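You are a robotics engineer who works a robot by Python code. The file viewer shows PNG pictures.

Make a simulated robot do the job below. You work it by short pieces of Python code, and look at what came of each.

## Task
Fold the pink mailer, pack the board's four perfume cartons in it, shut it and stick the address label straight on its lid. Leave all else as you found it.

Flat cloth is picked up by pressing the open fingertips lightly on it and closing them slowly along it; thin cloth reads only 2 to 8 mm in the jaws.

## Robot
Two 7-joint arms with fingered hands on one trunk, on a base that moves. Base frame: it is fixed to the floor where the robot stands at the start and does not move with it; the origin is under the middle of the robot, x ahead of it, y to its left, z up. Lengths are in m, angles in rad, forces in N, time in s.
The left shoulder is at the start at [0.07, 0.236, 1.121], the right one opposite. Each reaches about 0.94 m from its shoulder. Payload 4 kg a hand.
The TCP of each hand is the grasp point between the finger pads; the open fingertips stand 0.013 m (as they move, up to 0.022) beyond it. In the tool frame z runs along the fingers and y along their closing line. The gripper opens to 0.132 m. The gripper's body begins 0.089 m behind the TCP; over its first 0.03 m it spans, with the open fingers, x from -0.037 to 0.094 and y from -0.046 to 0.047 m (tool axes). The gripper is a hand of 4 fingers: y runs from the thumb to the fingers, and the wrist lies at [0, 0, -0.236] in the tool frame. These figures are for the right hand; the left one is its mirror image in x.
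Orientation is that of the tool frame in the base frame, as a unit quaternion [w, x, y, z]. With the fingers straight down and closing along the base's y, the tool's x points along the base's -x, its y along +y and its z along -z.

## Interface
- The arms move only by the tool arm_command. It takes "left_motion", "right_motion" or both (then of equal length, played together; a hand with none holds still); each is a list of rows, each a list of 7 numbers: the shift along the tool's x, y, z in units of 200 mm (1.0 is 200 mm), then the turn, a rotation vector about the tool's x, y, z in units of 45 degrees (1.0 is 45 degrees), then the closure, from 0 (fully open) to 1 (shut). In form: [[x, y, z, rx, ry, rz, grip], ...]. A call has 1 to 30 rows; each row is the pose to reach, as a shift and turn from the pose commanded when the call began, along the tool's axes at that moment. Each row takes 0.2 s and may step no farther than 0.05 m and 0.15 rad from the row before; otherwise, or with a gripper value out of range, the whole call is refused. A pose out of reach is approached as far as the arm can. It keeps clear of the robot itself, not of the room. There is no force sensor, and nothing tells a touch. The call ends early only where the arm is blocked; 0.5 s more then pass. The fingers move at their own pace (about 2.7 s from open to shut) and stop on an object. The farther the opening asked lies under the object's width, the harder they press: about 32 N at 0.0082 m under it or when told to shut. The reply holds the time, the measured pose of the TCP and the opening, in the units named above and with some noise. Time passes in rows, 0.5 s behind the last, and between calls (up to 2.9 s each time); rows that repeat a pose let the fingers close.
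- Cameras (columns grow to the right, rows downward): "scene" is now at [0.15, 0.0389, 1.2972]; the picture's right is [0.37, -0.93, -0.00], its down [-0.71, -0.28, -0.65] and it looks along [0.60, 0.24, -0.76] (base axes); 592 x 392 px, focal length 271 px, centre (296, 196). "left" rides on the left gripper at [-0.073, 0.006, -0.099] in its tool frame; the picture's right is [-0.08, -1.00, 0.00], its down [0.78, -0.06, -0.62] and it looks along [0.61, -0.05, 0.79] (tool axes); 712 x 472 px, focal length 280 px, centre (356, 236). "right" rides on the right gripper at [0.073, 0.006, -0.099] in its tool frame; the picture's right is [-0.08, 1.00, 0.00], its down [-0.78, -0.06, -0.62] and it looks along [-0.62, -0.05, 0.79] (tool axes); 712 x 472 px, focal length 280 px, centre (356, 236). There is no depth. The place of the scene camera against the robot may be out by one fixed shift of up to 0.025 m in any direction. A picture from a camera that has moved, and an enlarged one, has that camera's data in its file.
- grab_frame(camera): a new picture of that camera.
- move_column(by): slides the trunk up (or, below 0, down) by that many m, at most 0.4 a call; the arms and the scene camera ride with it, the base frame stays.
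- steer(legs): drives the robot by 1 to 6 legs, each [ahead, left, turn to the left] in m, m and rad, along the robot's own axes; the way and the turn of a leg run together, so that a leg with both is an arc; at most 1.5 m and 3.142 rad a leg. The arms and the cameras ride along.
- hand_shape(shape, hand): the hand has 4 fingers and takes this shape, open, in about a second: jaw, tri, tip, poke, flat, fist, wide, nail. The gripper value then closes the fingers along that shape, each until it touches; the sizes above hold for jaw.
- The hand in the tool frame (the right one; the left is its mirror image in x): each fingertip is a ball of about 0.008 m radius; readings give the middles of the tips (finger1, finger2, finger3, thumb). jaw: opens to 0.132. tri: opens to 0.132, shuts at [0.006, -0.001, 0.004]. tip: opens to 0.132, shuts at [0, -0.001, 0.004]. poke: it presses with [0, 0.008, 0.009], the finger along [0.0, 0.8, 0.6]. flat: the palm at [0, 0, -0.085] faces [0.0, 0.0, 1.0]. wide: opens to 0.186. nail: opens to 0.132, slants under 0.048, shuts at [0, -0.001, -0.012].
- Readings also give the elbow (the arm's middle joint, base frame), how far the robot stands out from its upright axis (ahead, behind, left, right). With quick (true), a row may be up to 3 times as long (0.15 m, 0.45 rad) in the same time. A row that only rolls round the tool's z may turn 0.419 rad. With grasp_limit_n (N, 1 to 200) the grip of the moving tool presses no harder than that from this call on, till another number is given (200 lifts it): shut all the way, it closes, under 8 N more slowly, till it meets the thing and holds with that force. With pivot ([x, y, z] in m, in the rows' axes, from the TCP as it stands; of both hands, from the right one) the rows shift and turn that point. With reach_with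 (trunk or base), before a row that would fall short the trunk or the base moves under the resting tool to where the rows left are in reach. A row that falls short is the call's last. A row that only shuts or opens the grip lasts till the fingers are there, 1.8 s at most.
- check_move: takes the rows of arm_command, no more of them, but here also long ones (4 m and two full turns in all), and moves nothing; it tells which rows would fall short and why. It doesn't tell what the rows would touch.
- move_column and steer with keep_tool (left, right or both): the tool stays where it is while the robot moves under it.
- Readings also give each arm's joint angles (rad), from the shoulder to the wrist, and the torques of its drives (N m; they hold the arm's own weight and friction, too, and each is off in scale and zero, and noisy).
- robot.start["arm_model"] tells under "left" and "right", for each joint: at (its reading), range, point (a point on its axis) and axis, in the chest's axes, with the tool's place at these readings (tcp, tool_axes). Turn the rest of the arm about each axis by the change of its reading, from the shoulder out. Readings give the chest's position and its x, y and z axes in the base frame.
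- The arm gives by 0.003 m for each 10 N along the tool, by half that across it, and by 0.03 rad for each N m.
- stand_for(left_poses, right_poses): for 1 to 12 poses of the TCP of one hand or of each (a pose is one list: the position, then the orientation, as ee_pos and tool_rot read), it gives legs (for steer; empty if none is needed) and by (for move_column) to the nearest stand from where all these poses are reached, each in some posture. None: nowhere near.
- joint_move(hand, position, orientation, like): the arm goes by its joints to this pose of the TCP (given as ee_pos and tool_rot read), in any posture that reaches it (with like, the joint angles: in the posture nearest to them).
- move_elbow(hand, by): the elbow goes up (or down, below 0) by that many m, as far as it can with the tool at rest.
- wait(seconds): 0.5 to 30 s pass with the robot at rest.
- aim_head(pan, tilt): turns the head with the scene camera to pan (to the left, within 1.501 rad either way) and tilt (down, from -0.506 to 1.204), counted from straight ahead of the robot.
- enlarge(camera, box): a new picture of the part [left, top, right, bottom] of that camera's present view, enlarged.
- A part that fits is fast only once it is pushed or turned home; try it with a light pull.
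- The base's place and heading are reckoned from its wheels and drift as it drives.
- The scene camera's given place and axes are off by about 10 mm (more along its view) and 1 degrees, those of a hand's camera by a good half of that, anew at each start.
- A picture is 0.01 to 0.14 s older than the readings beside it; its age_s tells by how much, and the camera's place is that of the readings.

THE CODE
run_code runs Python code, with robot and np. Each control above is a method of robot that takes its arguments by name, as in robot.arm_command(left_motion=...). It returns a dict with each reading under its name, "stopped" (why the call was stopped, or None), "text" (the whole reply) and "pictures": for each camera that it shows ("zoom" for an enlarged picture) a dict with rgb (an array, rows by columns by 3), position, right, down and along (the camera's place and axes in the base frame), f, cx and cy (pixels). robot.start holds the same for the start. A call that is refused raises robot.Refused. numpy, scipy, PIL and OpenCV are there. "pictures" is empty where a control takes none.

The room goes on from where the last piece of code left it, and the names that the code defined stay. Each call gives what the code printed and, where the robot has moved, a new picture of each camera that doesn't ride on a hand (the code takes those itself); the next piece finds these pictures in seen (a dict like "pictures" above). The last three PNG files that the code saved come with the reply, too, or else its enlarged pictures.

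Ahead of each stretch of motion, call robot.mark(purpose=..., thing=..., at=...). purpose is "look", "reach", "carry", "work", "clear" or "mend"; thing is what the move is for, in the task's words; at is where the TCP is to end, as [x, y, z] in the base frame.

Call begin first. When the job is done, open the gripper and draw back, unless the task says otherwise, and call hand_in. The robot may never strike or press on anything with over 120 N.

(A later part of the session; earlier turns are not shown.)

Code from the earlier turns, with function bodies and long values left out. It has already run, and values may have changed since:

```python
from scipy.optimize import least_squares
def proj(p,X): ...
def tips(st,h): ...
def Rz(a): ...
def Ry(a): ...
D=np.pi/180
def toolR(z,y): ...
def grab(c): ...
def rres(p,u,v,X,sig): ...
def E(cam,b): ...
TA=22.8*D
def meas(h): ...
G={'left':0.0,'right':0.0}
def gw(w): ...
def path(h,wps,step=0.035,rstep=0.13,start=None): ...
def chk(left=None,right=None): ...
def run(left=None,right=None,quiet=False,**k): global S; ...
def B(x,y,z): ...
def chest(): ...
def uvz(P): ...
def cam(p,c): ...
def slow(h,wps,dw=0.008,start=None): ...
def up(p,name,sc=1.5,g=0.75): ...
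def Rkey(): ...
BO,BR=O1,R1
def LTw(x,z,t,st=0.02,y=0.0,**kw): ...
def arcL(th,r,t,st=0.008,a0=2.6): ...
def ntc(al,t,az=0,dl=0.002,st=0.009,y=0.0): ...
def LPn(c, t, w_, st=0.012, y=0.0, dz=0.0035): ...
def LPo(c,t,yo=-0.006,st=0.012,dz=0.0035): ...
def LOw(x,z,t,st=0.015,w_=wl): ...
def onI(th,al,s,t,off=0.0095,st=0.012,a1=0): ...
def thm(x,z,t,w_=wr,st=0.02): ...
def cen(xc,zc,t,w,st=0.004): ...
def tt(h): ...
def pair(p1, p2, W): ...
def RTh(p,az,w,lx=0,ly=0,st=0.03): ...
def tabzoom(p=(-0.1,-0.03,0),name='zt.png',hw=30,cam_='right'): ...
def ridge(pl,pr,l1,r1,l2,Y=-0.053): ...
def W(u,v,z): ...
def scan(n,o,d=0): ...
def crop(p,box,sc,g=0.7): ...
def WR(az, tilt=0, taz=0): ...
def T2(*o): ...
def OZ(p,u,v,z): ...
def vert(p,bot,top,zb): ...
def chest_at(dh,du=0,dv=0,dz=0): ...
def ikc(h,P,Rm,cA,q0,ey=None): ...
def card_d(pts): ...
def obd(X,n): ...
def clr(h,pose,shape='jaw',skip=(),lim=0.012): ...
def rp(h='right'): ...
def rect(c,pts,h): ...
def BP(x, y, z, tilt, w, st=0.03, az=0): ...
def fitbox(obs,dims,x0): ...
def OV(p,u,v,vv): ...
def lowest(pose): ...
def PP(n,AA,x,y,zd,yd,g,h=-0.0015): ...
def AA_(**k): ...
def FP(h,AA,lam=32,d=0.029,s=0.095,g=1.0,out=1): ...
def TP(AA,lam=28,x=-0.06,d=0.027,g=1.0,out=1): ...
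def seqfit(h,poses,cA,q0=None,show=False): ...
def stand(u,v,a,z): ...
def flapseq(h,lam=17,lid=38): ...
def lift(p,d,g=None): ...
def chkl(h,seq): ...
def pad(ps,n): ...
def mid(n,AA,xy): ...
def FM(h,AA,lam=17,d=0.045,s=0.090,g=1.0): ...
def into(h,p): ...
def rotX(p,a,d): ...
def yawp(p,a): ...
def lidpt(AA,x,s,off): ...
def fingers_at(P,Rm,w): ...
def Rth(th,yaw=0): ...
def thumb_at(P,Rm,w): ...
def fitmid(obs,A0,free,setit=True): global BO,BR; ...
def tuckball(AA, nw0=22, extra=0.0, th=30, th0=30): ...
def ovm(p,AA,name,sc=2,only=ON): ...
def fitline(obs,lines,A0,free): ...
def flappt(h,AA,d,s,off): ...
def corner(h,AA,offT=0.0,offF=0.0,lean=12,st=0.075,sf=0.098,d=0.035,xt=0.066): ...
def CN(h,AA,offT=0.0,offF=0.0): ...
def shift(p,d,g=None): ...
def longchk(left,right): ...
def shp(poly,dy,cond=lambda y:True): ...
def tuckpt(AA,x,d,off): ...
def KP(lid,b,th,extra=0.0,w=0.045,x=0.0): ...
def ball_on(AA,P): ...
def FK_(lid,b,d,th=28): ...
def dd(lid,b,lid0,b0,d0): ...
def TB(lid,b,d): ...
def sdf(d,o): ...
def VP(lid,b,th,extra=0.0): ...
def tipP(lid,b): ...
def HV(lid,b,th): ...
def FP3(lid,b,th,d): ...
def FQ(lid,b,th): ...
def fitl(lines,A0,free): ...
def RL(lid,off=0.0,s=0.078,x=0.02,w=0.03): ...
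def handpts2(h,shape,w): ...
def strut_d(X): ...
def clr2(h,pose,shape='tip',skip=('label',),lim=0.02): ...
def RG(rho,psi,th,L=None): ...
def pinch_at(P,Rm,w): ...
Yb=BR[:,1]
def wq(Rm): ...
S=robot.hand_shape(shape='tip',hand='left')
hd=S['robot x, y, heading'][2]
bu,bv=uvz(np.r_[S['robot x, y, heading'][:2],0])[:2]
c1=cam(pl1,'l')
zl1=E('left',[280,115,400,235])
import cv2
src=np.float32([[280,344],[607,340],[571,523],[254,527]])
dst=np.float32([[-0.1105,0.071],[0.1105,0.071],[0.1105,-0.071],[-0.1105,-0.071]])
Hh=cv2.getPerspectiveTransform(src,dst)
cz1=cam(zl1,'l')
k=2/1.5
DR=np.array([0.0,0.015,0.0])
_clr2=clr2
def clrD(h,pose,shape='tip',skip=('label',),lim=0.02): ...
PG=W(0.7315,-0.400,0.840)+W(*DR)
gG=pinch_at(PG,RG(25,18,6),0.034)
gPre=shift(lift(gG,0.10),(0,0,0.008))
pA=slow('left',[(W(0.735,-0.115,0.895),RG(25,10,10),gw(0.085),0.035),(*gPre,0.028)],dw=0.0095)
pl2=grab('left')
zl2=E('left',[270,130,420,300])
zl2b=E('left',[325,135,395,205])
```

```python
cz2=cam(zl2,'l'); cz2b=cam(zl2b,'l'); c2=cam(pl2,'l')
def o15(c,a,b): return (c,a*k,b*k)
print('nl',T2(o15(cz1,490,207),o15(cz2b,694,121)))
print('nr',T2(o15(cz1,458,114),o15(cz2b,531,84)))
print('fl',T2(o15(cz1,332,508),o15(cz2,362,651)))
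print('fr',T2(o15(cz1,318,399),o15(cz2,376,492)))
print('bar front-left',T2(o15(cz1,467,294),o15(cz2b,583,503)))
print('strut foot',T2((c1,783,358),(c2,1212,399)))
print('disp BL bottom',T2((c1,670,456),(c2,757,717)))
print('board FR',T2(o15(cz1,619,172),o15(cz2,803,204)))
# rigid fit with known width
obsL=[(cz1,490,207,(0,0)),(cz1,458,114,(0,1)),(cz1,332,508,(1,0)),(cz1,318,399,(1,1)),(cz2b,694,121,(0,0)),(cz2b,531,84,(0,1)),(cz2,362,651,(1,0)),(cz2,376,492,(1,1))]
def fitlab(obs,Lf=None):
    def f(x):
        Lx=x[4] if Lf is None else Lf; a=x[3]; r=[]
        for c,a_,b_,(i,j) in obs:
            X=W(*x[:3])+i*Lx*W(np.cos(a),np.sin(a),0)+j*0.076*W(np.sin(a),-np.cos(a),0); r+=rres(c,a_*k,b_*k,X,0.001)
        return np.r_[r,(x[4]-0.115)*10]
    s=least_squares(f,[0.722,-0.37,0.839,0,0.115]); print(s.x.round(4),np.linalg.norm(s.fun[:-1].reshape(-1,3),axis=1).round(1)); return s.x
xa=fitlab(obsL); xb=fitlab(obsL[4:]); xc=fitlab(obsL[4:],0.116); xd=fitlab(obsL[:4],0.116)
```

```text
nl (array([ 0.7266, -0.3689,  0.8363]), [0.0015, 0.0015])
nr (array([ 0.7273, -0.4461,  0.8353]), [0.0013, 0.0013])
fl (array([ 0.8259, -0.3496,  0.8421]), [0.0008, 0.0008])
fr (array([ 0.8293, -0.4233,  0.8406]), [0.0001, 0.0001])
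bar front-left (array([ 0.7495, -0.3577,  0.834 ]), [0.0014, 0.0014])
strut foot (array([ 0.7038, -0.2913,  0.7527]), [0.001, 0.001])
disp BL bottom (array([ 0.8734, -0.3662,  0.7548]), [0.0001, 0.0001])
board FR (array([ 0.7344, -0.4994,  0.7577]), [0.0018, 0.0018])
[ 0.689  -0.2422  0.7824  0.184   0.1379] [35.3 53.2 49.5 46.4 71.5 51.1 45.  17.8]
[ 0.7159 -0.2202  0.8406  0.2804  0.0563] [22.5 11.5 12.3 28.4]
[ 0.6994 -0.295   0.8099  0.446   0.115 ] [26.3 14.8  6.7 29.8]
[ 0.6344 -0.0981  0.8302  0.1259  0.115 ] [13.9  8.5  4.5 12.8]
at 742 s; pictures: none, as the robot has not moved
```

```python
def fitlab(obs,Lf=None):
    def f(x):
        Lx=x[4] if Lf is None else Lf; a=x[3]; r=[]
        for c,a_,b_,(i,j) in obs:
            X=W(*x[:3])+i*Lx*W(np.cos(a),np.sin(a),0)+j*0.076*W(np.sin(a),-np.cos(a),0); r+=rres(c,a_/1.5,b_/1.5,X,0.001)
        return np.r_[r,(x[4]-0.115)*10]
    s=least_squares(f,[0.722,-0.37,0.839,0,0.115]); print(s.x.round(4),np.linalg.norm(s.fun[:-1].reshape(-1,3),axis=1).round(1)); return s.x
xa=fitlab(obsL); xb=fitlab(obsL[4:]); xc=fitlab(obsL[4:],0.114); xd=fitlab(obsL[:4],0.114); xd=fitlab(obsL[:4])
print(uvz(c2['position']),uvz(tips(S,'left')[1]),uvz(tips(S,'left')[3]))
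print(proj(c2,tips(S,'left'))*2)
for vv in (-0.36,-0.37,-0.38): print(vv,OV(cz2b,694*k,121*k,vv),OV(cz2b,530*k,445*k,vv),OV(cz2,362*k,651*k,vv))
```

```text
[ 0.7263 -0.3685  0.8366  0.0139  0.11  ] [1.5 2.2 0.1 1.7 1.5 0.5 2.4 1.2]
[ 0.7269 -0.3816  0.8354  0.0057  0.1157] [0.4 0.7 0.5 0.3]
[ 0.7269 -0.3786  0.836   0.0083  0.115 ] [0.3 0.7 0.6 0.3]
[ 0.7292 -0.3785  0.8322  0.0032  0.115 ] [0.3 0.5 0.8 0.5]
[ 0.7344 -0.3953  0.827  -0.0083  0.1187] [0.5 0.2 0.3 0.3]
[ 0.734 -0.189  0.874] [ 0.773 -0.293  0.87 ] [ 0.752 -0.287  0.819]
[[ -2.367  370.518 ]
 [572.2517 460.7473]
 [148.3026 591.1545]
 [853.9152 482.4751]]
-0.36 [ 0.7275 -0.36    0.8396] [ 0.7485 -0.36    0.8395] [ 0.8308 -0.36    0.8401]
-0.37 [ 0.7271 -0.37    0.8375] [ 0.7493 -0.37    0.8374] [ 0.8364 -0.37    0.8381]
-0.38 [ 0.7266 -0.38    0.8355] [ 0.7501 -0.38    0.8354] [ 0.8421 -0.38    0.8361]
at 742 s; pictures: none, as the robot has not moved
```

```python
DR=np.array([0.0042,0.010,-0.001])
for dep in (0.018,0.026,0.034):
  for rho,psi,th in [(15,20,5),(20,18,5),(20,22,6),(25,18,6),(25,22,6)]:
    P_=W(0.7368,-0.375-dep,0.837)
    p=pinch_at(P_,RG(rho,psi,th),0.03); p0=pinch_at(P_,RG(rho,psi,th),0.0)
    f=lambda L:[(a,b,c) for a,b,c in L if not(b.startswith('f2'))]
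    print(dep,rho,psi,th,f(clrD('left',p,lim=0.022)),'|',f(clrD('left',p0,lim=0.008)))
```

```text
0.018 15 20 5 [('disp', 'th1', 9), ('board', 'th0', 19), ('bar', 'th2', 14), ('strut', 'cam', 20)] | [('disp', 'th1', 7), ('bar', 'th2', 4)]
0.018 20 18 5 [('disp', 'th1', 14), ('board', 'th0', 19), ('bar', 'th2', 15), ('strut', 'cam', 19)] | []
0.018 20 22 6 [('disp', 'th0', 10), ('board', 'th0', 19), ('bar', 'th2', 15)] | [('bar', 'th2', 5)]
0.018 25 18 6 [('disp', 'th1', 17), ('board', 'wrist', 19)] | []
0.018 25 22 6 [('disp', 'th0', 14), ('board', 'wrist', 12)] | []
0.026 15 20 5 [('disp', 'th0', 5), ('board', 'th0', 19), ('bar', 'th2', 14), ('strut', 'cam', 16)] | [('disp', 'th0', 4), ('bar', 'th2', 4)]
0.026 20 18 5 [('disp', 'th0', 10), ('board', 'th0', 19), ('bar', 'th2', 15), ('strut', 'cam', 15)] | []
0.026 20 22 6 [('disp', 'th0', 6), ('board', 'th0', 19), ('bar', 'th2', 15)] | [('disp', 'th0', 5), ('bar', 'th2', 5)]
0.026 25 18 6 [('disp', 'th0', 13), ('board', 'wrist', 18), ('strut', 'cam', 19)] | []
0.026 25 22 6 [('disp', 'th0', 9), ('board', 'wrist', 12)] | [('disp', 'th0', 7)]
0.034 15 20 5 [('disp', 'th0', 1), ('board', 'th0', 19), ('bar', 'th2', 14), ('strut', 'cam', 13)] | [('disp', 'th0', 0), ('bar', 'th2', 4)]
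0.034 20 18 5 [('disp', 'th0', 6), ('board', 'th0', 19), ('bar', 'th2', 15), ('strut', 'cam', 12)] | [('disp', 'th0', 5)]
0.034 20 22 6 [('disp', 'th0', 2), ('board', 'th0', 19), ('bar', 'th2', 15), ('strut', 'cam', 21)] | [('disp', 'th0', 1), ('bar', 'th2', 5)]
0.034 25 18 6 [('disp', 'th0', 9), ('board', 'wrist', 18), ('strut', 'cam', 17)] | [('disp', 'th0', 8)]
0.034 25 22 6 [('disp', 'th0', 5), ('board', 'wrist', 12)] | [('disp', 'th0', 3)]
at 742 s; pictures: none, as the robot has not moved
```

```python
RGr=RG(22,17,5); PG=W(0.7368,-0.400,0.837)
gG=pinch_at(PG,RGr,0.028); gM=pinch_at(W(0.743,-0.345,0.8385),RGr,0.028)
pB=slow('left',[(*gM,0.02),(*gG,0.014)])
for p in pB: print(uvz(p[0]),clrD('left',p,lim=0.015))
t=chk(pB)
if 'every row' in t:
    run(pB); print(S['left_fingertips'],[uvz(x) for x in tips(S,'left')])
    pl3=grab('left'); up(pl3,'l.png',2)
```

```text
[ 0.759 -0.304  0.843] []
[ 0.752 -0.323  0.841] []
[ 0.745 -0.341  0.839] []
[ 0.743 -0.355  0.839] [('bar', 'th2', 11)]
[ 0.742 -0.368  0.839] [('bar', 'th2', 12)]
[ 0.74  -0.382  0.838] [('bar', 'th2', 13)]
[ 0.739 -0.396  0.838] [('disp', 'th0', 13), ('bar', 'f2_2', 14), ('strut', 'cam', 14)]
every row is in reach
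left fingertips at the last pose, as now bent (base frame): [[0.85, -0.066, 0.94], [0.846, -0.085, 0.863], [0.893, -0.06, 0.925], [0.826, -0.087, 0.811]]
t 744.4 chest [0.166, -0.1371, 1.1384]
left box [0.5133 0.0533 0.0843] err(box)mm [ 2.9  0.4 -0.2] rot [-0.002  0.001 -0.002] w 0.0278 elb uvz [0.558 0.033 0.987]
   q [1.073, 0.504, -1.548, 0.888, 0.084, 1.147, 1.525] tq [22.12, 2.8, 7.9, 1.06, 1.29, 0.5, -0.02]
right box [ 0.5511 -0.328   0.1969] err(box)mm [-0.3 -0.7  0.2] rot [ 0.002  0.002 -0.   ] w 0.0296 elb uvz [ 0.162 -0.719  1.315]
   q [2.412, 0.829, -2.133, 2.314, -1.274, 0.478, 0.101] tq [12.85, -4.72, 7.0, -2.0, -0.2, 0.01, 0.28]
[[-0.0237, 0.0997, -0.0097], [-0.0002, 0.0226, 0.0047], [0.0227, 0.1015, -0.0119], [0.0, -0.0241, 0.0038]] [array([ 0.757, -0.391,  0.939]), array([ 0.746, -0.405,  0.859]), array([ 0.799, -0.402,  0.924]), array([ 0.73 , -0.4  ,  0.815])]
at 744 s; pictures: scene, l.png
```

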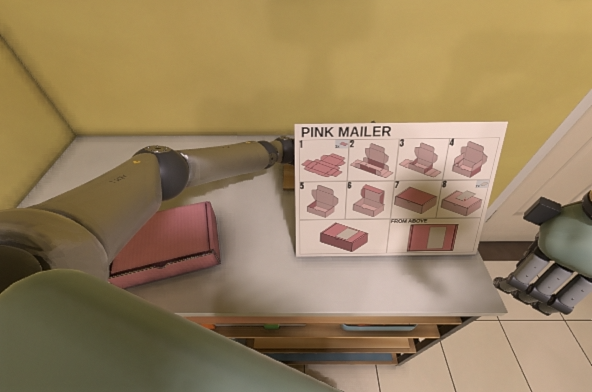

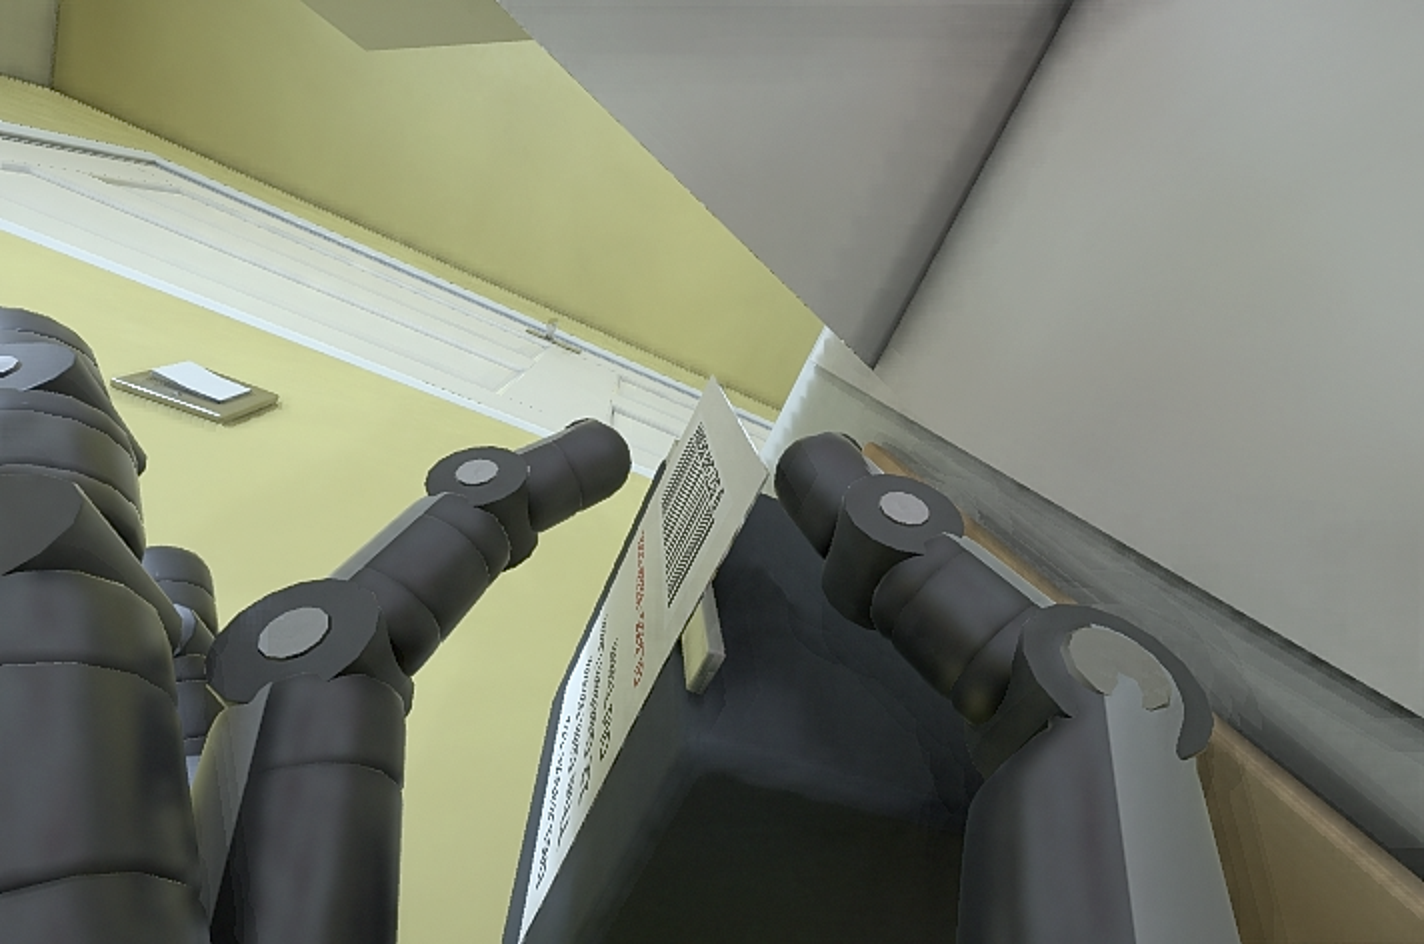

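```python
zl3=E('left',[290,170,450,360]); up(zl3,'a.png',1.5)
c3=cam(pl3,'l')
o3=[(c3,768*.75,471*.75,(0,0)),(c3,713*.75,375*.75,(0,1)),(c3,553*.75,714*.75,(1,1))]
xa=fitlab(obsL[4:]+o3); xb=fitlab(o3,0.114)
print(T2(o15(cz2b,694,121),(c3,768,471)),T2(o15(cz2b,531,84),(c3,713,375)))
Pm,Rm_=meas('left'); pc=Pm+Rm_@np.array([0,-0.001,0.0045]); print(uvz(pc),proj(c3,pc)*2,proj(c3,tips(S,'left'))*2)
```

```text
[ 0.7247 -0.3718  0.8378  0.0375  0.1114] [2.4 1.6 1.1 1.2 1.7 1.9 2.5]
[ 0.7231 -0.3702  0.8387  0.0381  0.115 ] [1.2 1.6 0.4]
(array([ 0.7266, -0.383 ,  0.835 ]), [0.0002, 0.0002]) (array([ 0.7275, -0.4595,  0.8346]), [0.0, 0.0])
[ 0.738 -0.403  0.837] [[713.4285 481.3619]] [[ -8.7653 369.6138]
 [589.3877 472.5354]
 [149.2989 600.0544]
 [832.845  490.7266]]
at 744 s; pictures: a.png
```

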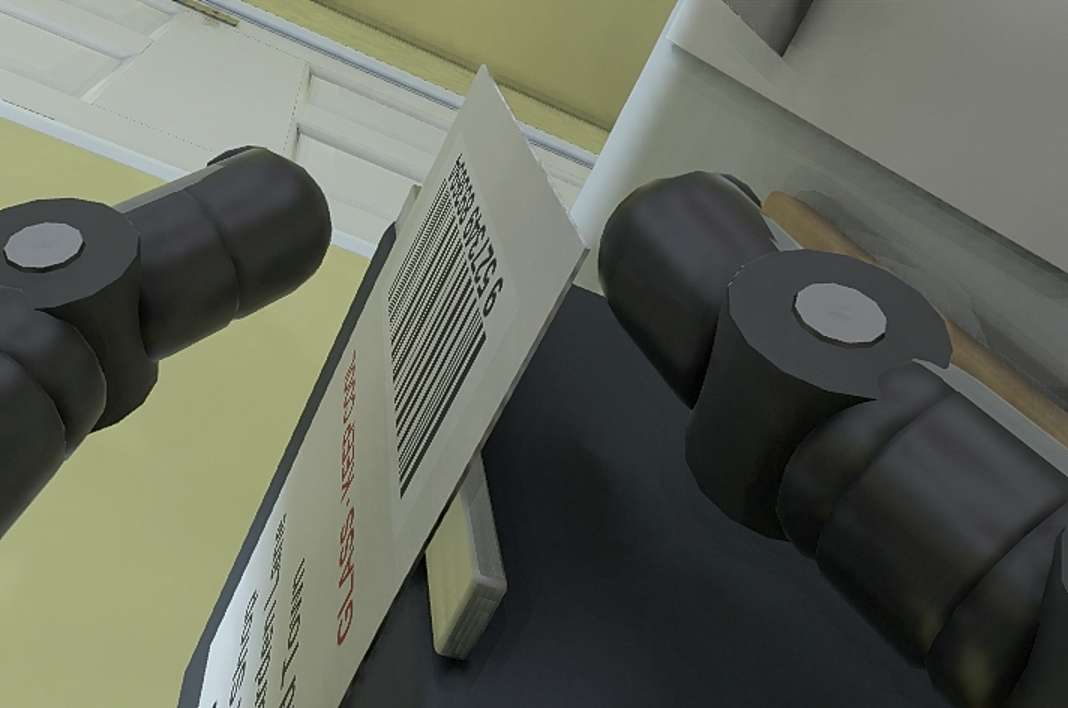

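```python
run([(gG[0],gG[1],1.0)],grasp_limit_n=15); print(S['left_fingertips'])
pl4=grab('left'); up(pl4,'l.png',2)
```

```text
t 746.1 chest [0.1659, -0.1372, 1.1384]
left box [0.5137 0.0529 0.0848] err(box)mm [ 3.2 -0.   0.3] rot [-0.002  0.001 -0.002] w 0.0001 elb uvz [0.558 0.033 0.987]
   q [1.073, 0.504, -1.548, 0.888, 0.084, 1.147, 1.525] tq [21.33, 3.27, 7.39, 1.17, 1.14, 0.26, -0.05]
right box [ 0.5512 -0.3281  0.1969] err(box)mm [-0.2 -0.7  0.2] rot [ 0.002  0.002 -0.   ] w 0.0296 elb uvz [ 0.162 -0.719  1.315]
   q [2.412, 0.829, -2.133, 2.314, -1.274, 0.478, 0.101] tq [12.35, -5.05, 5.96, -2.42, -0.22, 0.05, 0.21]
[[-0.0227, 0.0978, -0.0085], [-0.0002, 0.0051, 0.0049], [0.023, 0.0973, -0.0091], [-0.0006, -0.0094, 0.0033]]
at 746 s; pictures: scene, l.png
```

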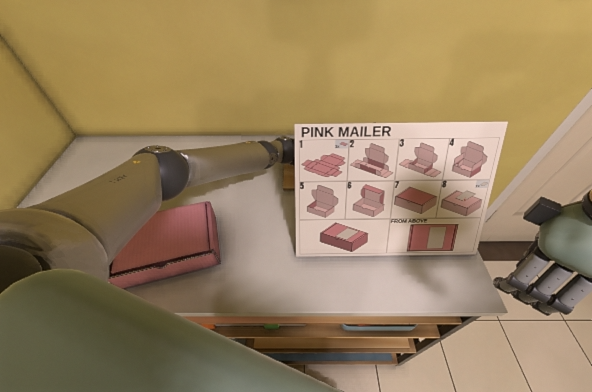

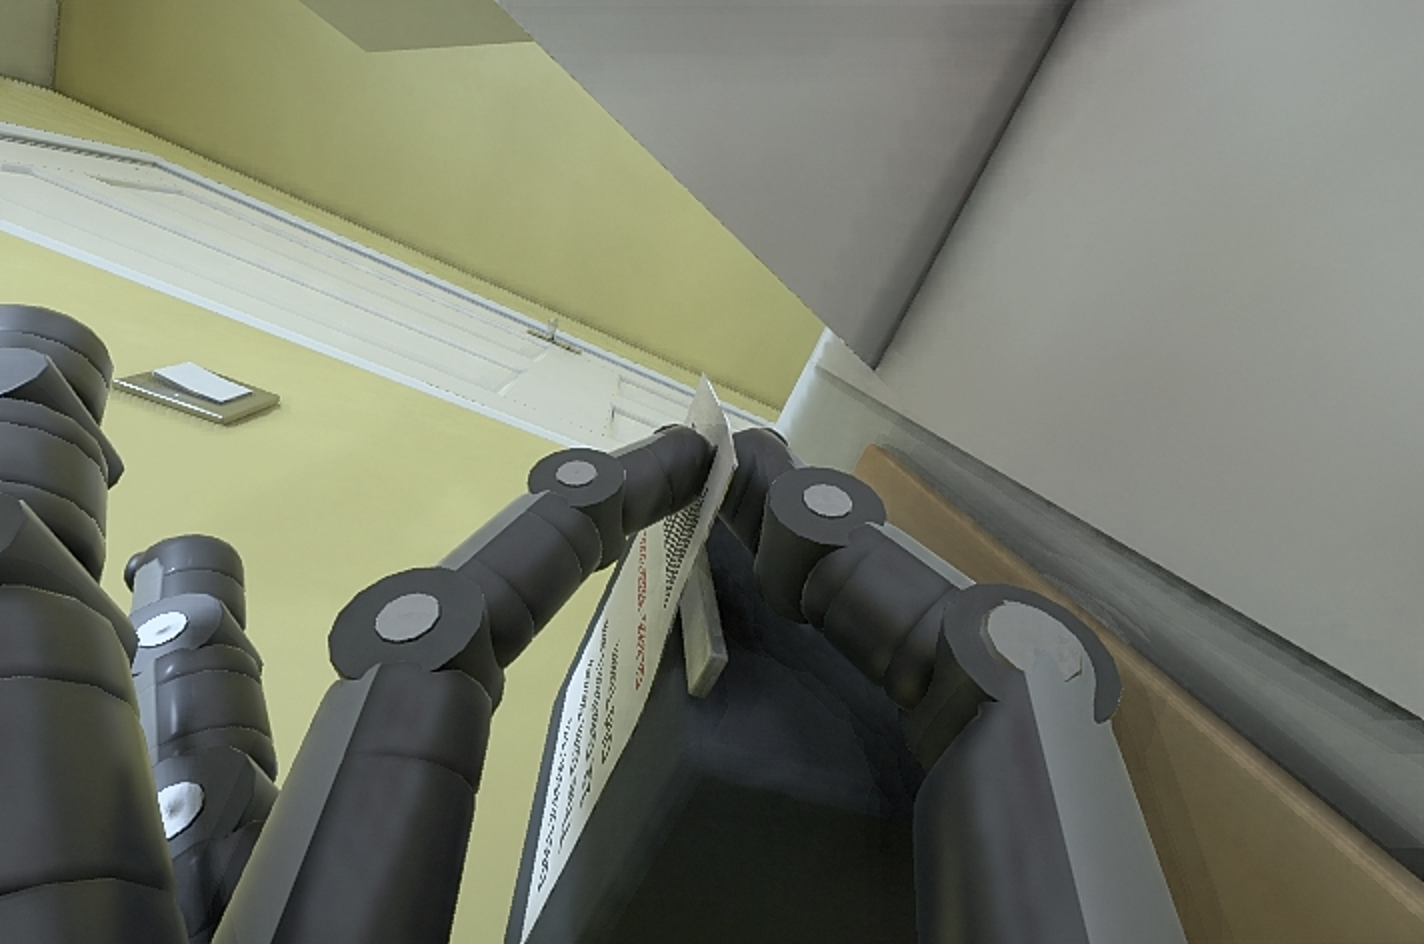

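```python
zl4=E('left',[310,170,410,330]); up(zl4,'a.png',1.5)
g1=pinch_at(PG+W(0.008,0,0.028),RG(32,17,5),0.0)
robot.mark(purpose='work',thing='address label (peel it off the dispenser)',at=pinch_at(PG+W(0.05,0,0.11),RG(50,17,5),0)[0].tolist())
pC=slow('left',[(*g1,0.006)])
print([clrD('left',p,lim=0.012) for p in pC])
run(pC); print(S['left_fingertips'])
pl5=grab('left'); up(pl5,'l.png',2)
```

```text
[[('disp', 'th0', 11), ('bar', 'th1', 3)], [('disp', 'th0', 11), ('bar', 'th1', 1)], [('disp', 'th0', 10), ('bar', 'th1', 0)], [('disp', 'th0', 10), ('bar', 'th1', -1)], [('disp', 'th0', 10), ('bar', 'th1', -2)]]
t 747.6 chest [0.166, -0.137, 1.1384]
left box [0.5145 0.0588 0.1103] err(box)mm [ 1.8 -1.9 -1.9] rot [0.001 0.    0.   ] w 0.0001 elb uvz [0.558 0.038 0.986]
   q [1.063, 0.52, -1.456, 0.913, 0.007, 1.154, 1.653] tq [21.49, 2.97, 8.14, 1.58, 1.35, 0.71, -0.04]
right box [ 0.5509 -0.3279  0.197 ] err(box)mm [-0.4 -0.5  0.3] rot [ 0.002  0.002 -0.   ] w 0.0296 elb uvz [ 0.162 -0.719  1.315]
   q [2.412, 0.829, -2.133, 2.314, -1.274, 0.478, 0.101] tq [13.17, -5.12, 6.54, -1.69, -0.25, 0.03, 0.23]
[[-0.0225, 0.0788, 0.003], [-0.0004, 0.0035, 0.0054], [0.0223, 0.0771, 0.0043], [-0.0006, -0.0094, 0.0033]]
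at 748 s; pictures: scene, a.png, l.png
```

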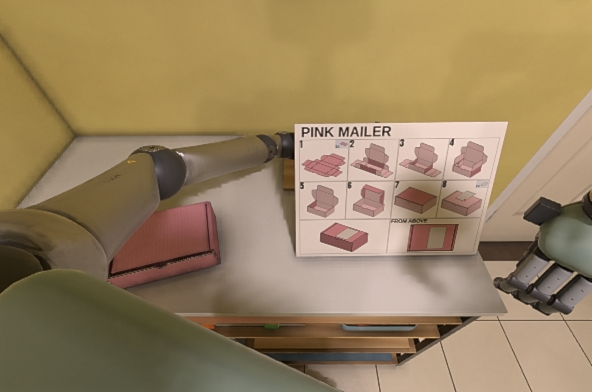

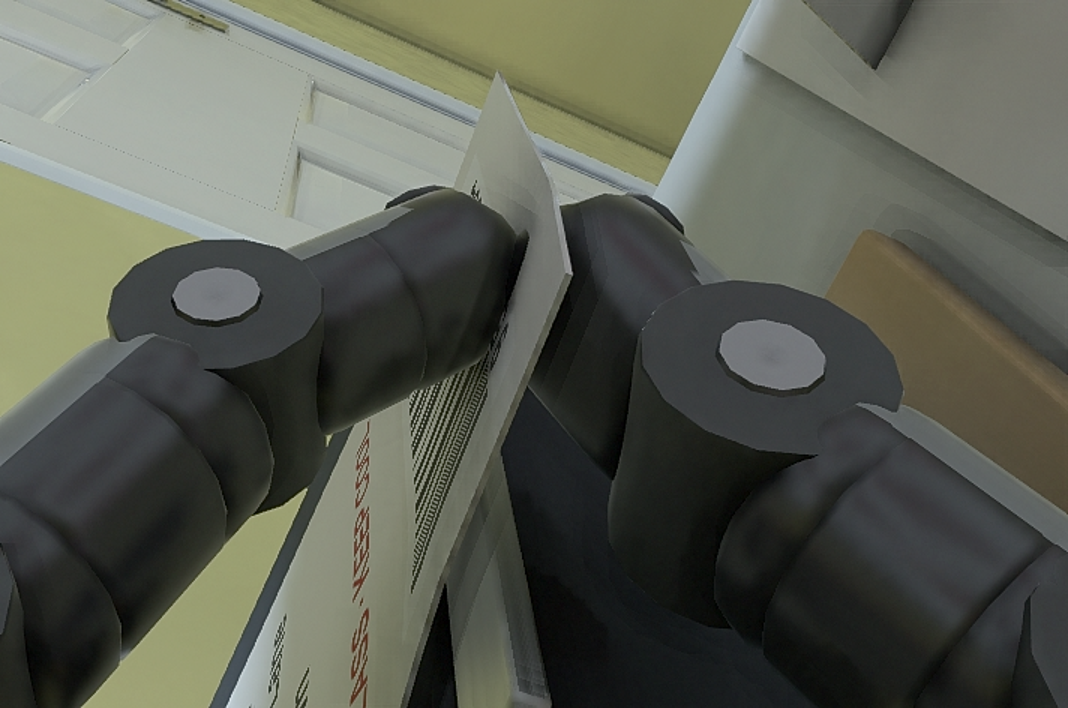

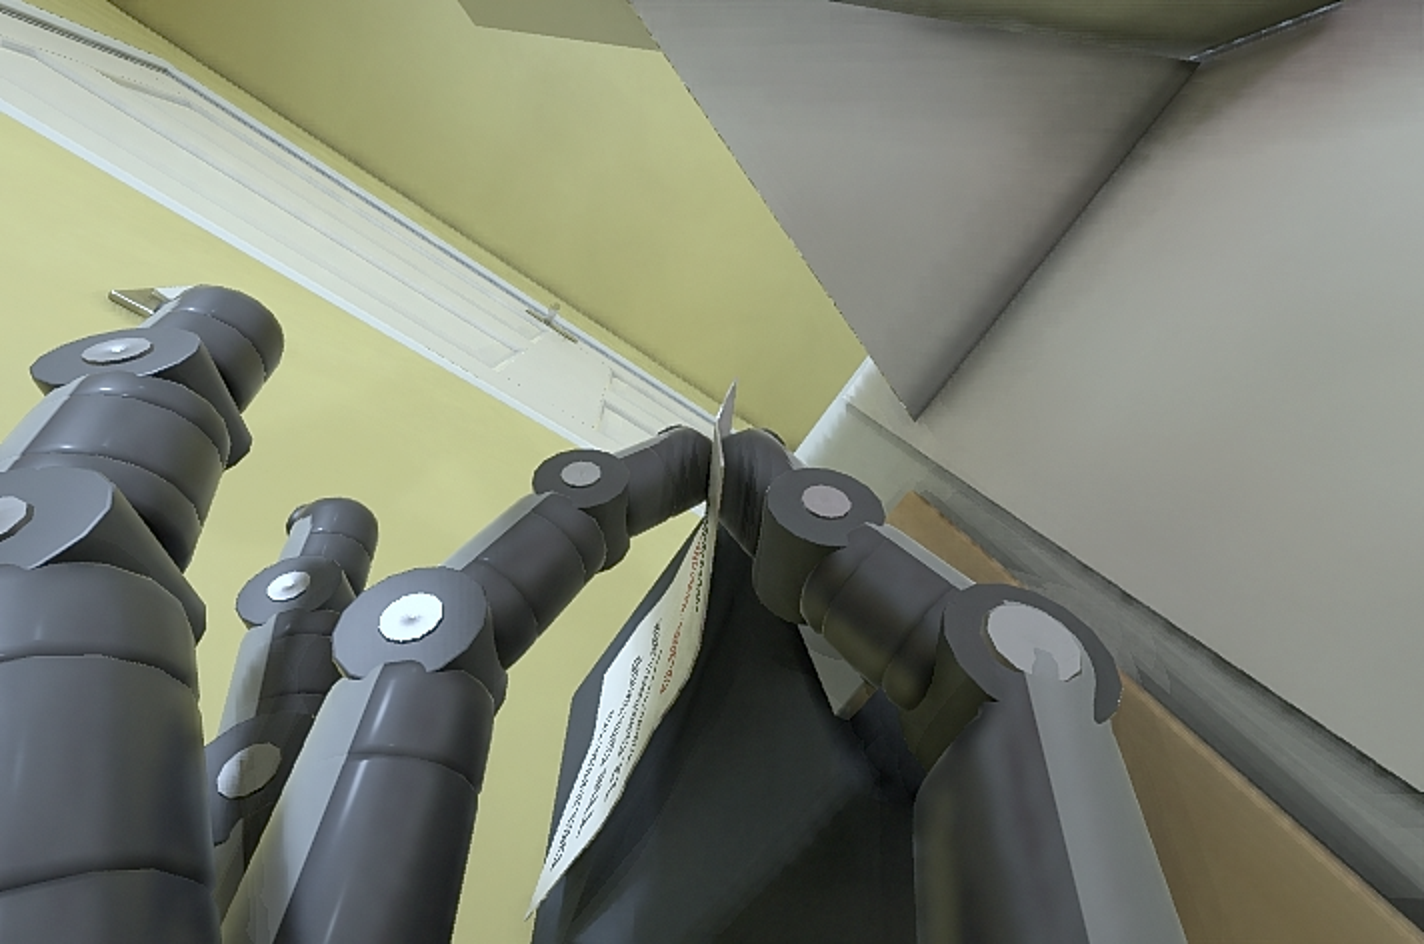

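```python
g2=pinch_at(PG+W(0.009,0,0.052),RG(38,17,5),0.0); g3=pinch_at(PG+W(0.022,0,0.085),RG(45,17,5),0.0)
pC=slow('left',[(*g2,0.008),(*g3,0.009)])
cl=[clrD('left',p,lim=0.015) for p in pC]; print(cl)
zl5=E('left',[240,180,420,472]); up(zl5,'a.png',1.5)
```

```text
[[('disp', 'th0', 10), ('bar', 'th1', 1)], [('disp', 'th0', 13), ('bar', 'th0', 5)], [('bar', 'th0', 10)], [], [], [], []]
at 748 s; pictures: a.png
```

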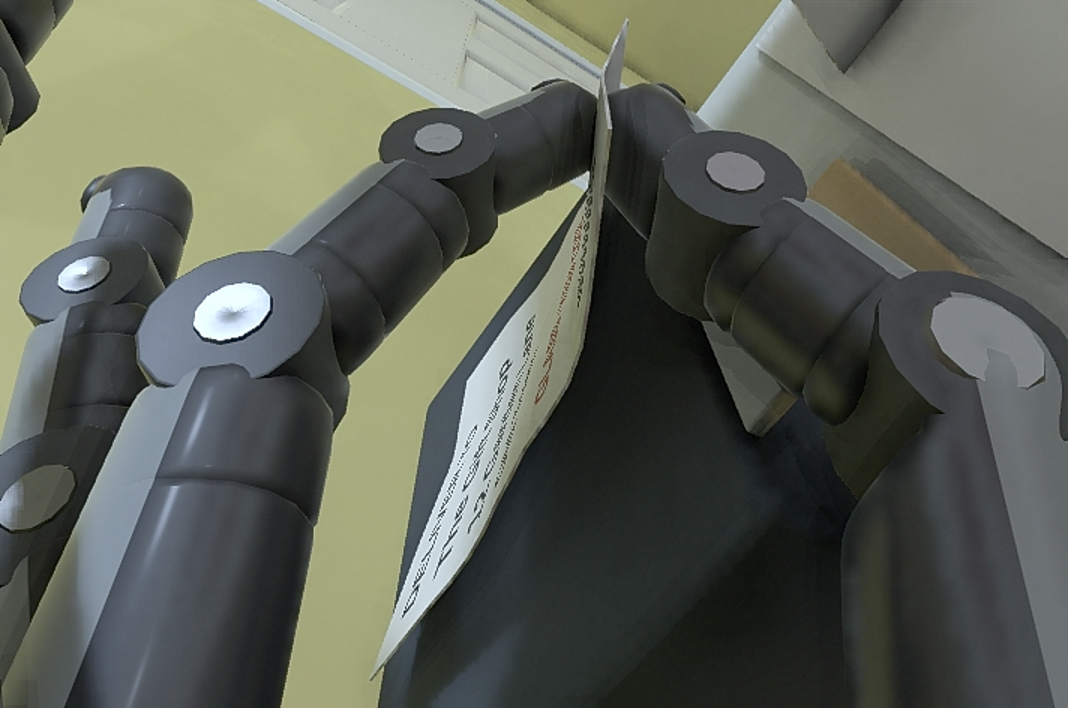

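```python
run(pC); print(S['left_fingertips'])
pl6=grab('left'); up(pl6,'l.png',2)
```

```text
t 749.5 chest [0.166, -0.137, 1.1384]
left box [0.5185 0.0741 0.1689] err(box)mm [ 1.8 -0.1  0.1] rot [-0.     0.004  0.   ] w 0.0001 elb uvz [0.561 0.05  0.998]
   q [1.073, 0.553, -1.316, 0.983, -0.115, 1.119, 1.847] tq [21.41, 3.1, 8.64, 2.28, 1.39, 0.52, -0.11]
right box [ 0.551  -0.328   0.1969] err(box)mm [-0.4 -0.6  0.2] rot [ 0.002  0.002 -0.   ] w 0.0296 elb uvz [ 0.162 -0.719  1.315]
   q [2.412, 0.829, -2.133, 2.314, -1.274, 0.478, 0.101] tq [12.37, -4.72, 6.44, -1.88, -0.16, 0.09, 0.33]
[[-0.0228, 0.0771, 0.0042], [-0.0004, 0.0035, 0.0054], [0.0223, 0.0771, 0.0043], [-0.0006, -0.0094, 0.0033]]
at 750 s; pictures: scene, l.png
```

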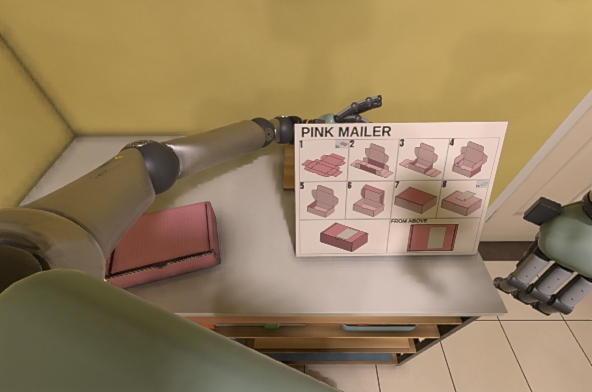

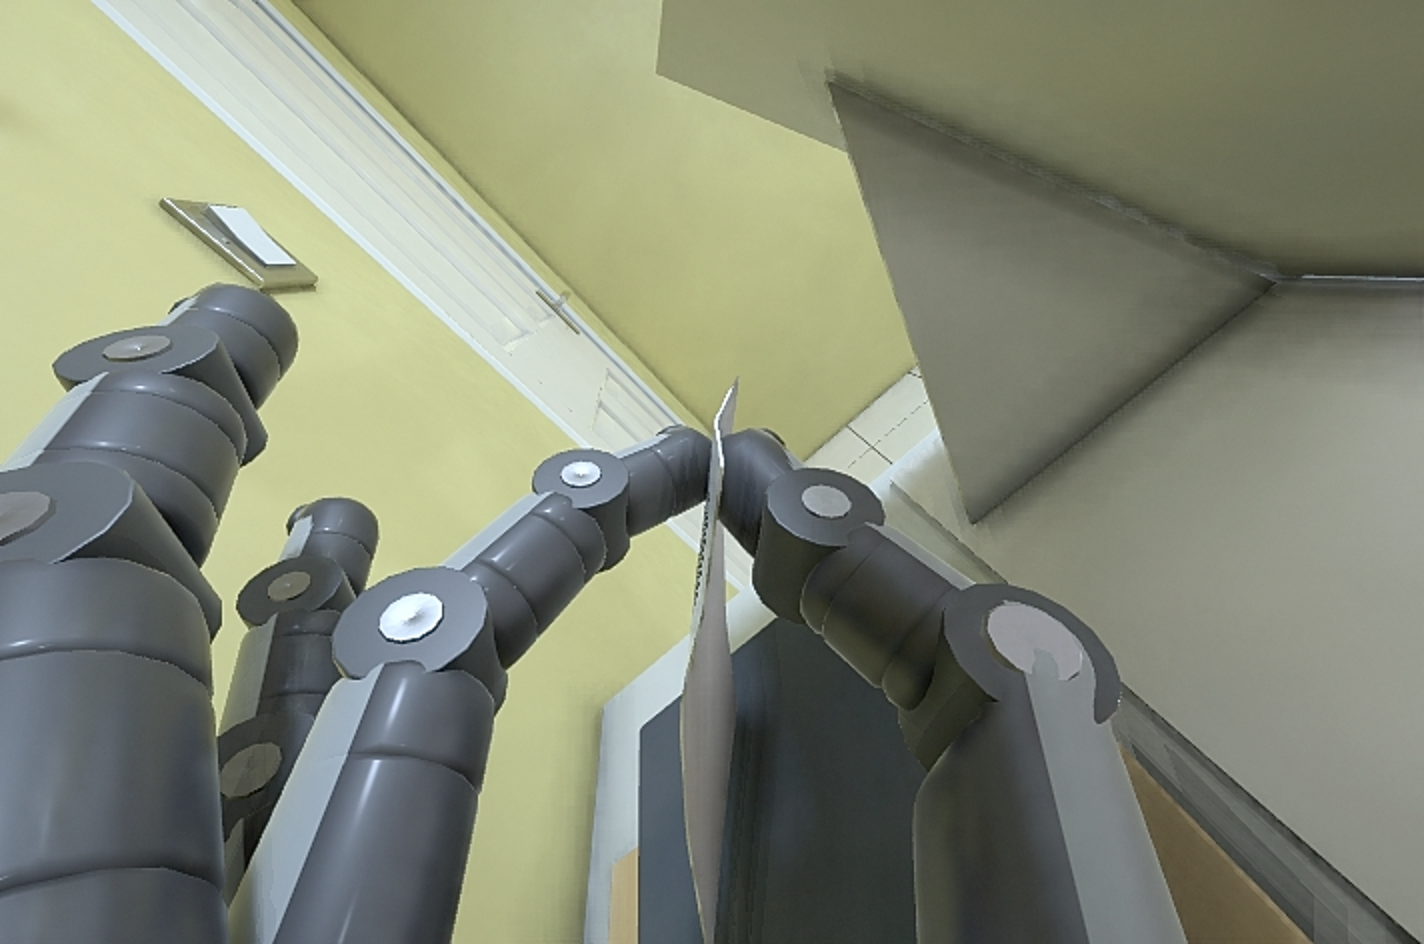

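```python
def turned(P,Rm,deg):
    b=np.r_[S['robot x, y, heading'][:2],0]; return b+Rz(deg*D)@(P-b),Rz(deg*D)@Rm
def Ld(a): return W(np.cos(a*D),np.sin(a*D),0)
h1=pinch_at(W(0.765,-0.39,0.955),RG(43,17,5),0); h2=pinch_at(W(0.76,-0.20,0.965),RG(40,17,5,Ld(-4)),0); h3=pinch_at(W(0.685,-0.09,0.96),RG(38,17,5,Ld(-10)),0)
pD=path('left',[(*h1,0.014),(*h2,0.032),(*h3,0.03)])
for p in pD: print(uvz(p[0]),clrD('left',p,lim=0.04))
w,e,ev,q=seqfit('left',pD[::3]+[h3],chest(),show=True)
for dg in (26,30,34):
    print(dg,'pinch',uvz(turned(h3[0],h3[1],dg)[0]),'wr',uvz(turned(h3[0]-0.236*h3[1][:,2],h3[1],dg)[0]),'elb',uvz(turned(W(*ev[-1]),h3[1],dg)[0]))
    pr_=turned(*meas('right'),dg); print('  right',uvz(pr_[0]),clrD('right',(*pr_,G['right']),'jaw',lim=0.08))
    cA=stand(bu,bv,(hd-TA)/D+dg,1.138)
    Rt=BR@Ry(20*D)@toolR((0,0,-1),(0,-1,0)); print((BR.T@Rt)[:,2])
    Rv0=BR@toolR((0,0,-1),(0,-1,0))
    seqfit('right',[fingers_at(B(0.02,0.05,0.078),Rt,0.03),fingers_at(B(0.02,0.05,0.07),Rv0,0.03),fingers_at(B(0.01,-0.045,0.07),Rv0,0.03)],cA,np.array([1.75,-0.07,-1.93,1.18,-1.03,0.5,0]),show=True)
```

```text
[ 0.763 -0.392  0.933] []
[ 0.765 -0.389  0.944] []
[ 0.767 -0.386  0.955] []
[ 0.766 -0.354  0.957] []
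[ 0.765 -0.323  0.959] []
[ 0.765 -0.291  0.96 ] []
[ 0.764 -0.259  0.962] []
[ 0.763 -0.228  0.964] []
[ 0.762 -0.196  0.965] []
[ 0.747 -0.174  0.964] []
[ 0.732 -0.152  0.963] []
[ 0.717 -0.13   0.962] []
[ 0.702 -0.108  0.961] []
[ 0.688 -0.086  0.96 ] []
[ 1.04  0.51 -1.06  0.9  -0.65  1.09  1.43] err 0.0000 0.000 elb [0.562 0.038 0.993] wr [ 0.826 -0.167  0.9  ]
[ 1.06  0.61 -1.05  0.99 -0.66  1.12  1.45] err 0.0000 0.000 elb [0.562 0.071 1.005] wr [ 0.833 -0.13   0.925]
[ 1.07  0.79 -1.13  1.05 -0.66  1.29  1.43] err 0.0000 0.000 elb [0.551 0.131 1.024] wr [ 0.84  -0.037  0.932]
[ 1.1   0.97 -1.25  1.12 -0.56  1.46  1.47] err 0.0000 0.000 elb [0.531 0.183 1.047] wr [0.833 0.044 0.936]
[ 1.07  1.15 -1.34  1.27 -0.4   1.56  1.53] err 0.0000 0.000 elb [0.498 0.234 1.064] wr [0.803 0.104 0.935]
[ 1.07  1.21 -1.38  1.31 -0.31  1.6   1.58] err 0.0000 0.000 elb [0.487 0.248 1.071] wr [0.792 0.124 0.934]
26 pinch [0.583 0.161 0.96 ] wr [0.585 0.396 0.934] elb [0.256 0.374 1.071]
  right [ 0.511 -0.381  0.95 ] [('card', 'th2', 70), ('strut', 'block', 26)]
[-0.342  -0.     -0.9397]
[ 1.72 -0.27 -1.9   0.97 -1.01  0.48 -0.39] err 0.0000 0.000 elb [ 0.501 -0.272  1.177] wr [0.643 0.001 1.058]
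[ 1.67 -0.4  -1.77  0.84 -1.33  0.21 -0.5 ] err 0.0167 0.130 elb [ 0.479 -0.23   1.163] wr [0.602 0.036 1.063]
[ 1.65 -0.4  -1.66  1.07 -1.47  0.12 -0.29] err 0.0041 0.032 elb [ 0.479 -0.23   1.159] wr [0.524 0.052 1.065]
30 pinch [0.557 0.194 0.96 ] wr [0.543 0.428 0.934] elb [0.217 0.383 1.071]
  right [ 0.523 -0.352  0.95 ] [('card', 'th1', 59), ('strut', 'block', -4)]
[-0.342  -0.     -0.9397]
[ 1.72 -0.15 -1.87  1.08 -1.01  0.42 -0.35] err 0.0000 0.000 elb [ 0.524 -0.282  1.178] wr [0.643 0.001 1.058]
[ 1.71 -0.4  -1.88  0.79 -1.33  0.33 -0.47] err 0.0092 0.072 elb [ 0.481 -0.205  1.172] wr [0.61  0.056 1.064]
[ 1.88 -0.38 -1.98  1.22 -1.17  0.44 -0.06] err 0.0000 0.000 elb [ 0.476 -0.212  1.221] wr [0.526 0.063 1.065]
34 pinch [0.53  0.225 0.96 ] wr [0.499 0.458 0.934] elb [0.177 0.39  1.071]
  right [ 0.533 -0.322  0.95 ] [('card', 'th1', 50), ('strut', 'wrist', -21)]
[-0.342  -0.     -0.9397]
[ 1.72 -0.03 -1.86  1.19 -1.01  0.37 -0.3 ] err 0.0000 0.000 elb [ 0.545 -0.289  1.181] wr [0.643 0.001 1.058]
[ 1.77 -0.4  -2.04  0.79 -1.28  0.51 -0.41] err 0.0019 0.015 elb [ 0.481 -0.18   1.184] wr [0.618 0.075 1.065]
[ 1.89 -0.29 -1.99  1.32 -1.15  0.42  0.  ] err 0.0000 0.000 elb [ 0.495 -0.212  1.229] wr [0.526 0.063 1.065]
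at 750 s; pictures: none, as the robot has not moved
```

```python
h2=pinch_at(W(0.76,-0.20,0.965),RG(40,17,5),0); h3=pinch_at(W(0.69,-0.06,0.96),RG(38,17,5,Ld(6)),0)
hH=pinch_at(B(0.002,-0.03,0.18)+W(*DR),RG(38,17,5,Yb),0)
pD1=path('left',[(*h1,0.012)]); pD2=path('left',[(*h2,0.032),(*h3,0.035),(*hH,0.03)],start=h1)
chk(pD1+pD2); w,e,ev,q=seqfit('left',pD2[::4]+[hH],chest(),show=True)
for a_ in (-10,3,16): 
    q,ep,er,pts=ikc('left',hH[0],hH[1],stand(bu,bv,a_,1.138),q); print(a_,q.round(2),round(ep,4),uvz(pts[3]))
robot.mark(purpose='carry',thing='address label',at=pinch_at(B(0.002,-0.02,0.115),hH[1],0)[0].tolist())
run(pD1); pl7=grab('left'); up(pl7,'l.png',2)
```

```text
every row is in reach
left fingertips at the last pose, as now bent (base frame): [[0.473, 0.29, 1.009], [0.453, 0.272, 0.936], [0.508, 0.301, 0.981], [0.446, 0.27, 0.926]]
[ 1.04  0.61 -1.03  1.01 -0.66  1.1   1.45] err 0.0000 0.000 elb [0.56  0.074 1.002] wr [ 0.831 -0.129  0.926]
[ 1.    0.88 -1.04  1.14 -0.67  1.25  1.43] err 0.0000 0.000 elb [0.535 0.161 1.02 ] wr [ 0.828 -0.002  0.935]
[ 0.65  1.15 -0.73  1.37 -0.68  1.29  1.4 ] err 0.0000 0.000 elb [0.465 0.251 1.025] wr [0.772 0.117 0.935]
[-0.25  1.24  0.14  1.6  -0.76  1.3   1.29] err 0.0000 0.000 elb [0.369 0.311 1.027] wr [0.681 0.212 0.927]
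[-0.83  1.07  0.74  1.72 -1.1   1.31  0.97] err 0.0000 0.000 elb [0.272 0.332 1.021] wr [0.575 0.283 0.913]
[-1.04  1.    0.88  1.74 -1.23  1.37  0.79] err 0.0000 0.000 elb [0.233 0.338 1.037] wr [0.521 0.318 0.907]
-10 [-0.65  1.18  0.47  1.74 -0.99  1.32  1.03] 0.0 [0.215 0.359 1.027]
3 [ 0.35  1.27 -0.61  1.67 -0.68  1.32  1.27] 0.0 [0.204 0.376 1.033]
16 [ 0.98  0.99 -1.24  1.5  -0.71  1.34  1.27] 0.0 [0.202 0.369 1.028]
t 750.6 chest [0.166, -0.1369, 1.1383]
left box [0.5123 0.0823 0.2011] err(box)mm [ 3.5 -0.7 -0.7] rot [ 0.     0.003 -0.001] w 0.0001 elb uvz [0.565 0.067 1.01 ]
   q [1.115, 0.602, -1.306, 1.045, -0.14, 1.096, 1.847] tq [21.86, 3.32, 9.27, 2.51, 1.32, 0.54, -0.03]
right box [ 0.5509 -0.3279  0.197 ] err(box)mm [-0.4 -0.5  0.3] rot [ 0.002  0.002 -0.   ] w 0.0296 elb uvz [ 0.162 -0.719  1.315]
   q [2.412, 0.829, -2.133, 2.314, -1.274, 0.478, 0.101] tq [13.01, -5.07, 6.6, -2.2, -0.34, 0.24, 0.27]
at 751 s; pictures: scene, l.png
```

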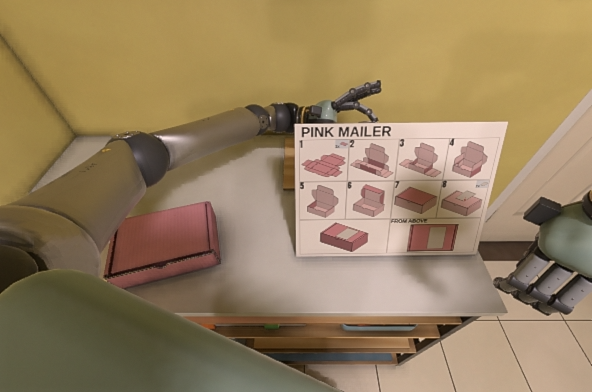

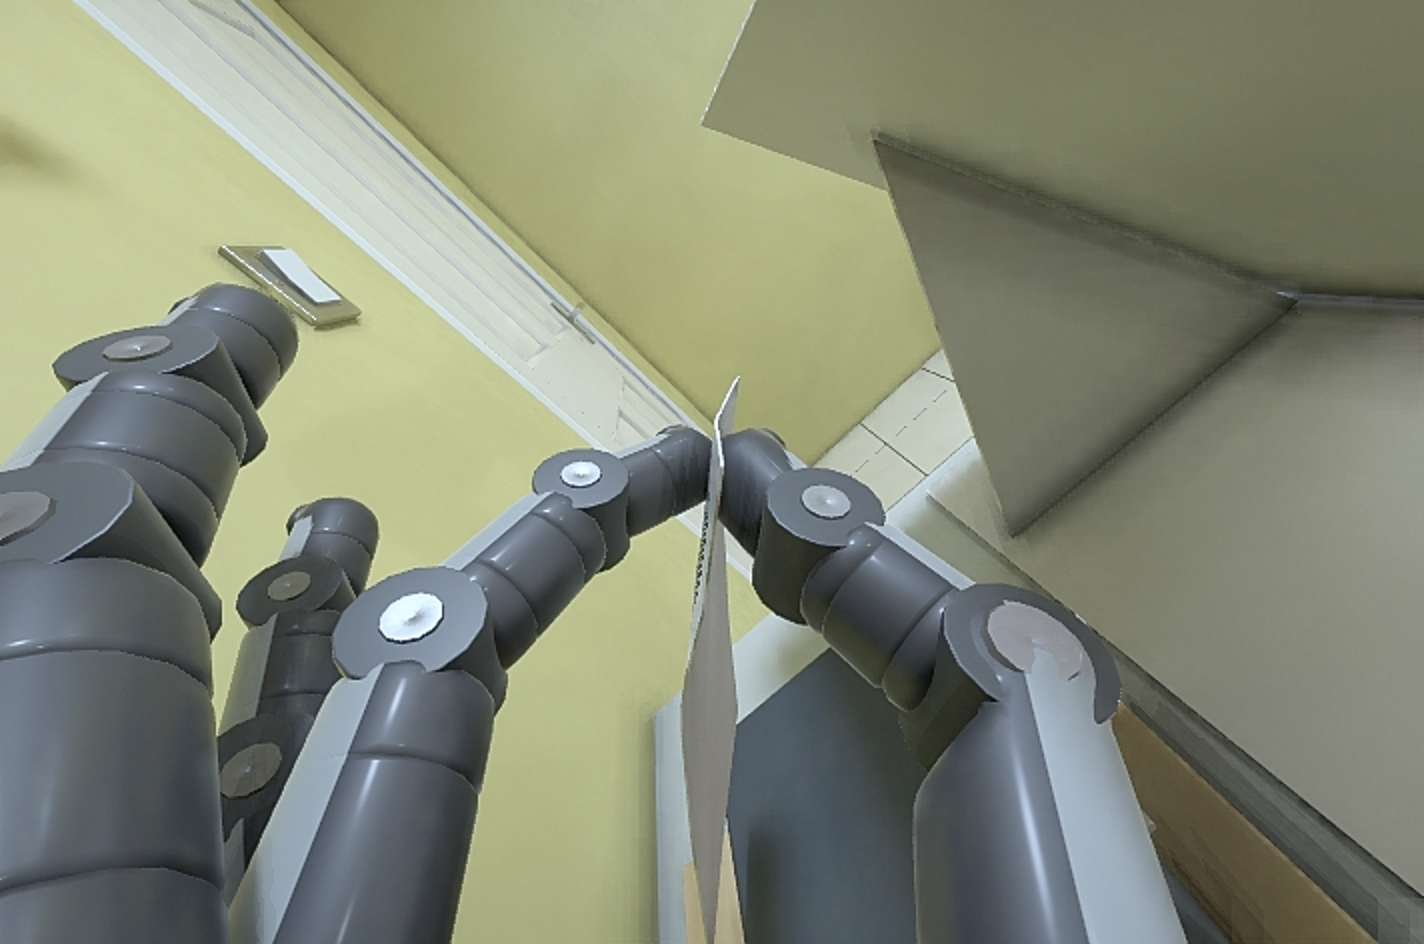

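```python
h3=pinch_at(W(0.72,-0.08,0.962),RG(38,17,5,Ld(6)),0); h4=pinch_at(W(0.625,0.035,0.955),RG(38,17,5,Ld(14)),0)
pD2=path('left',[(*h2,0.032),(*h3,0.033),(*h4,0.026)])
t=chk(pD2); w,e,ev,q=seqfit('left',[h2,h3,h4],chest(),show=True)
for a_ in (-10,3,16): 
    q,ep,er,pts=ikc('left',h4[0],h4[1],stand(bu,bv,a_,1.138),q); print(a_,q.round(2),round(ep,4),uvz(pts[3]))
if 'every row' in t:
    run(pD2); pl8=grab('left'); up(pl8,'l.png',2)
    z=E('scene',[90,90,290,300]); up(z,'a.png',1.5)
```

```text
every row is in reach
left fingertips at the last pose, as now bent (base frame): [[0.587, 0.29, 1.032], [0.567, 0.272, 0.959], [0.623, 0.299, 1.004], [0.559, 0.271, 0.948]]
[ 1.    0.94 -1.06  1.14 -0.66  1.31  1.42] err 0.0000 0.000 elb [0.528 0.178 1.028] wr [0.828 0.029 0.937]
[ 0.56  1.21 -0.65  1.37 -0.67  1.33  1.38] err 0.0000 0.000 elb [0.451 0.267 1.032] wr [0.764 0.155 0.936]
[-0.61  1.18  0.55  1.6  -0.96  1.33  1.13] err 0.0000 0.000 elb [0.322 0.326 1.027] wr [0.636 0.274 0.929]
-10 [ 0.17  1.26 -0.32  1.56 -0.68  1.32  1.35] 0.0 [0.313 0.344 1.031]
3 [ 0.93  1.03 -1.09  1.39 -0.68  1.33  1.35] 0.0 [0.312 0.34  1.03 ]
16 [ 1.21  0.68 -1.41  1.15 -0.64  1.42  1.37] 0.0 [0.31  0.316 1.041]
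t 754.9 chest [0.1642, -0.1357, 1.1366]
left box [0.0642 0.0671 0.2022] err(box)mm [ 3.2 -0.4  0.2] rot [-0.003  0.    -0.002] w 0.0001 elb uvz [0.389 0.325 1.115]
   q [-0.138, 1.574, -0.749, 1.543, 1.312, 1.237, 2.616] tq [6.57, 18.99, 7.25, -0.05, 1.14, -0.27, -0.1]
right box [ 0.5507 -0.329   0.1971] err(box)mm [-0.7 -1.6  0.4] rot [0. 0. 0.] w 0.0296 elb uvz [ 0.161 -0.719  1.316]
   q [2.412, 0.827, -2.133, 2.307, -1.274, 0.482, 0.096] tq [12.92, -4.37, 6.14, -2.27, -0.24, 0.04, 0.29]
at 755 s; pictures: scene, l.png, a.png
```

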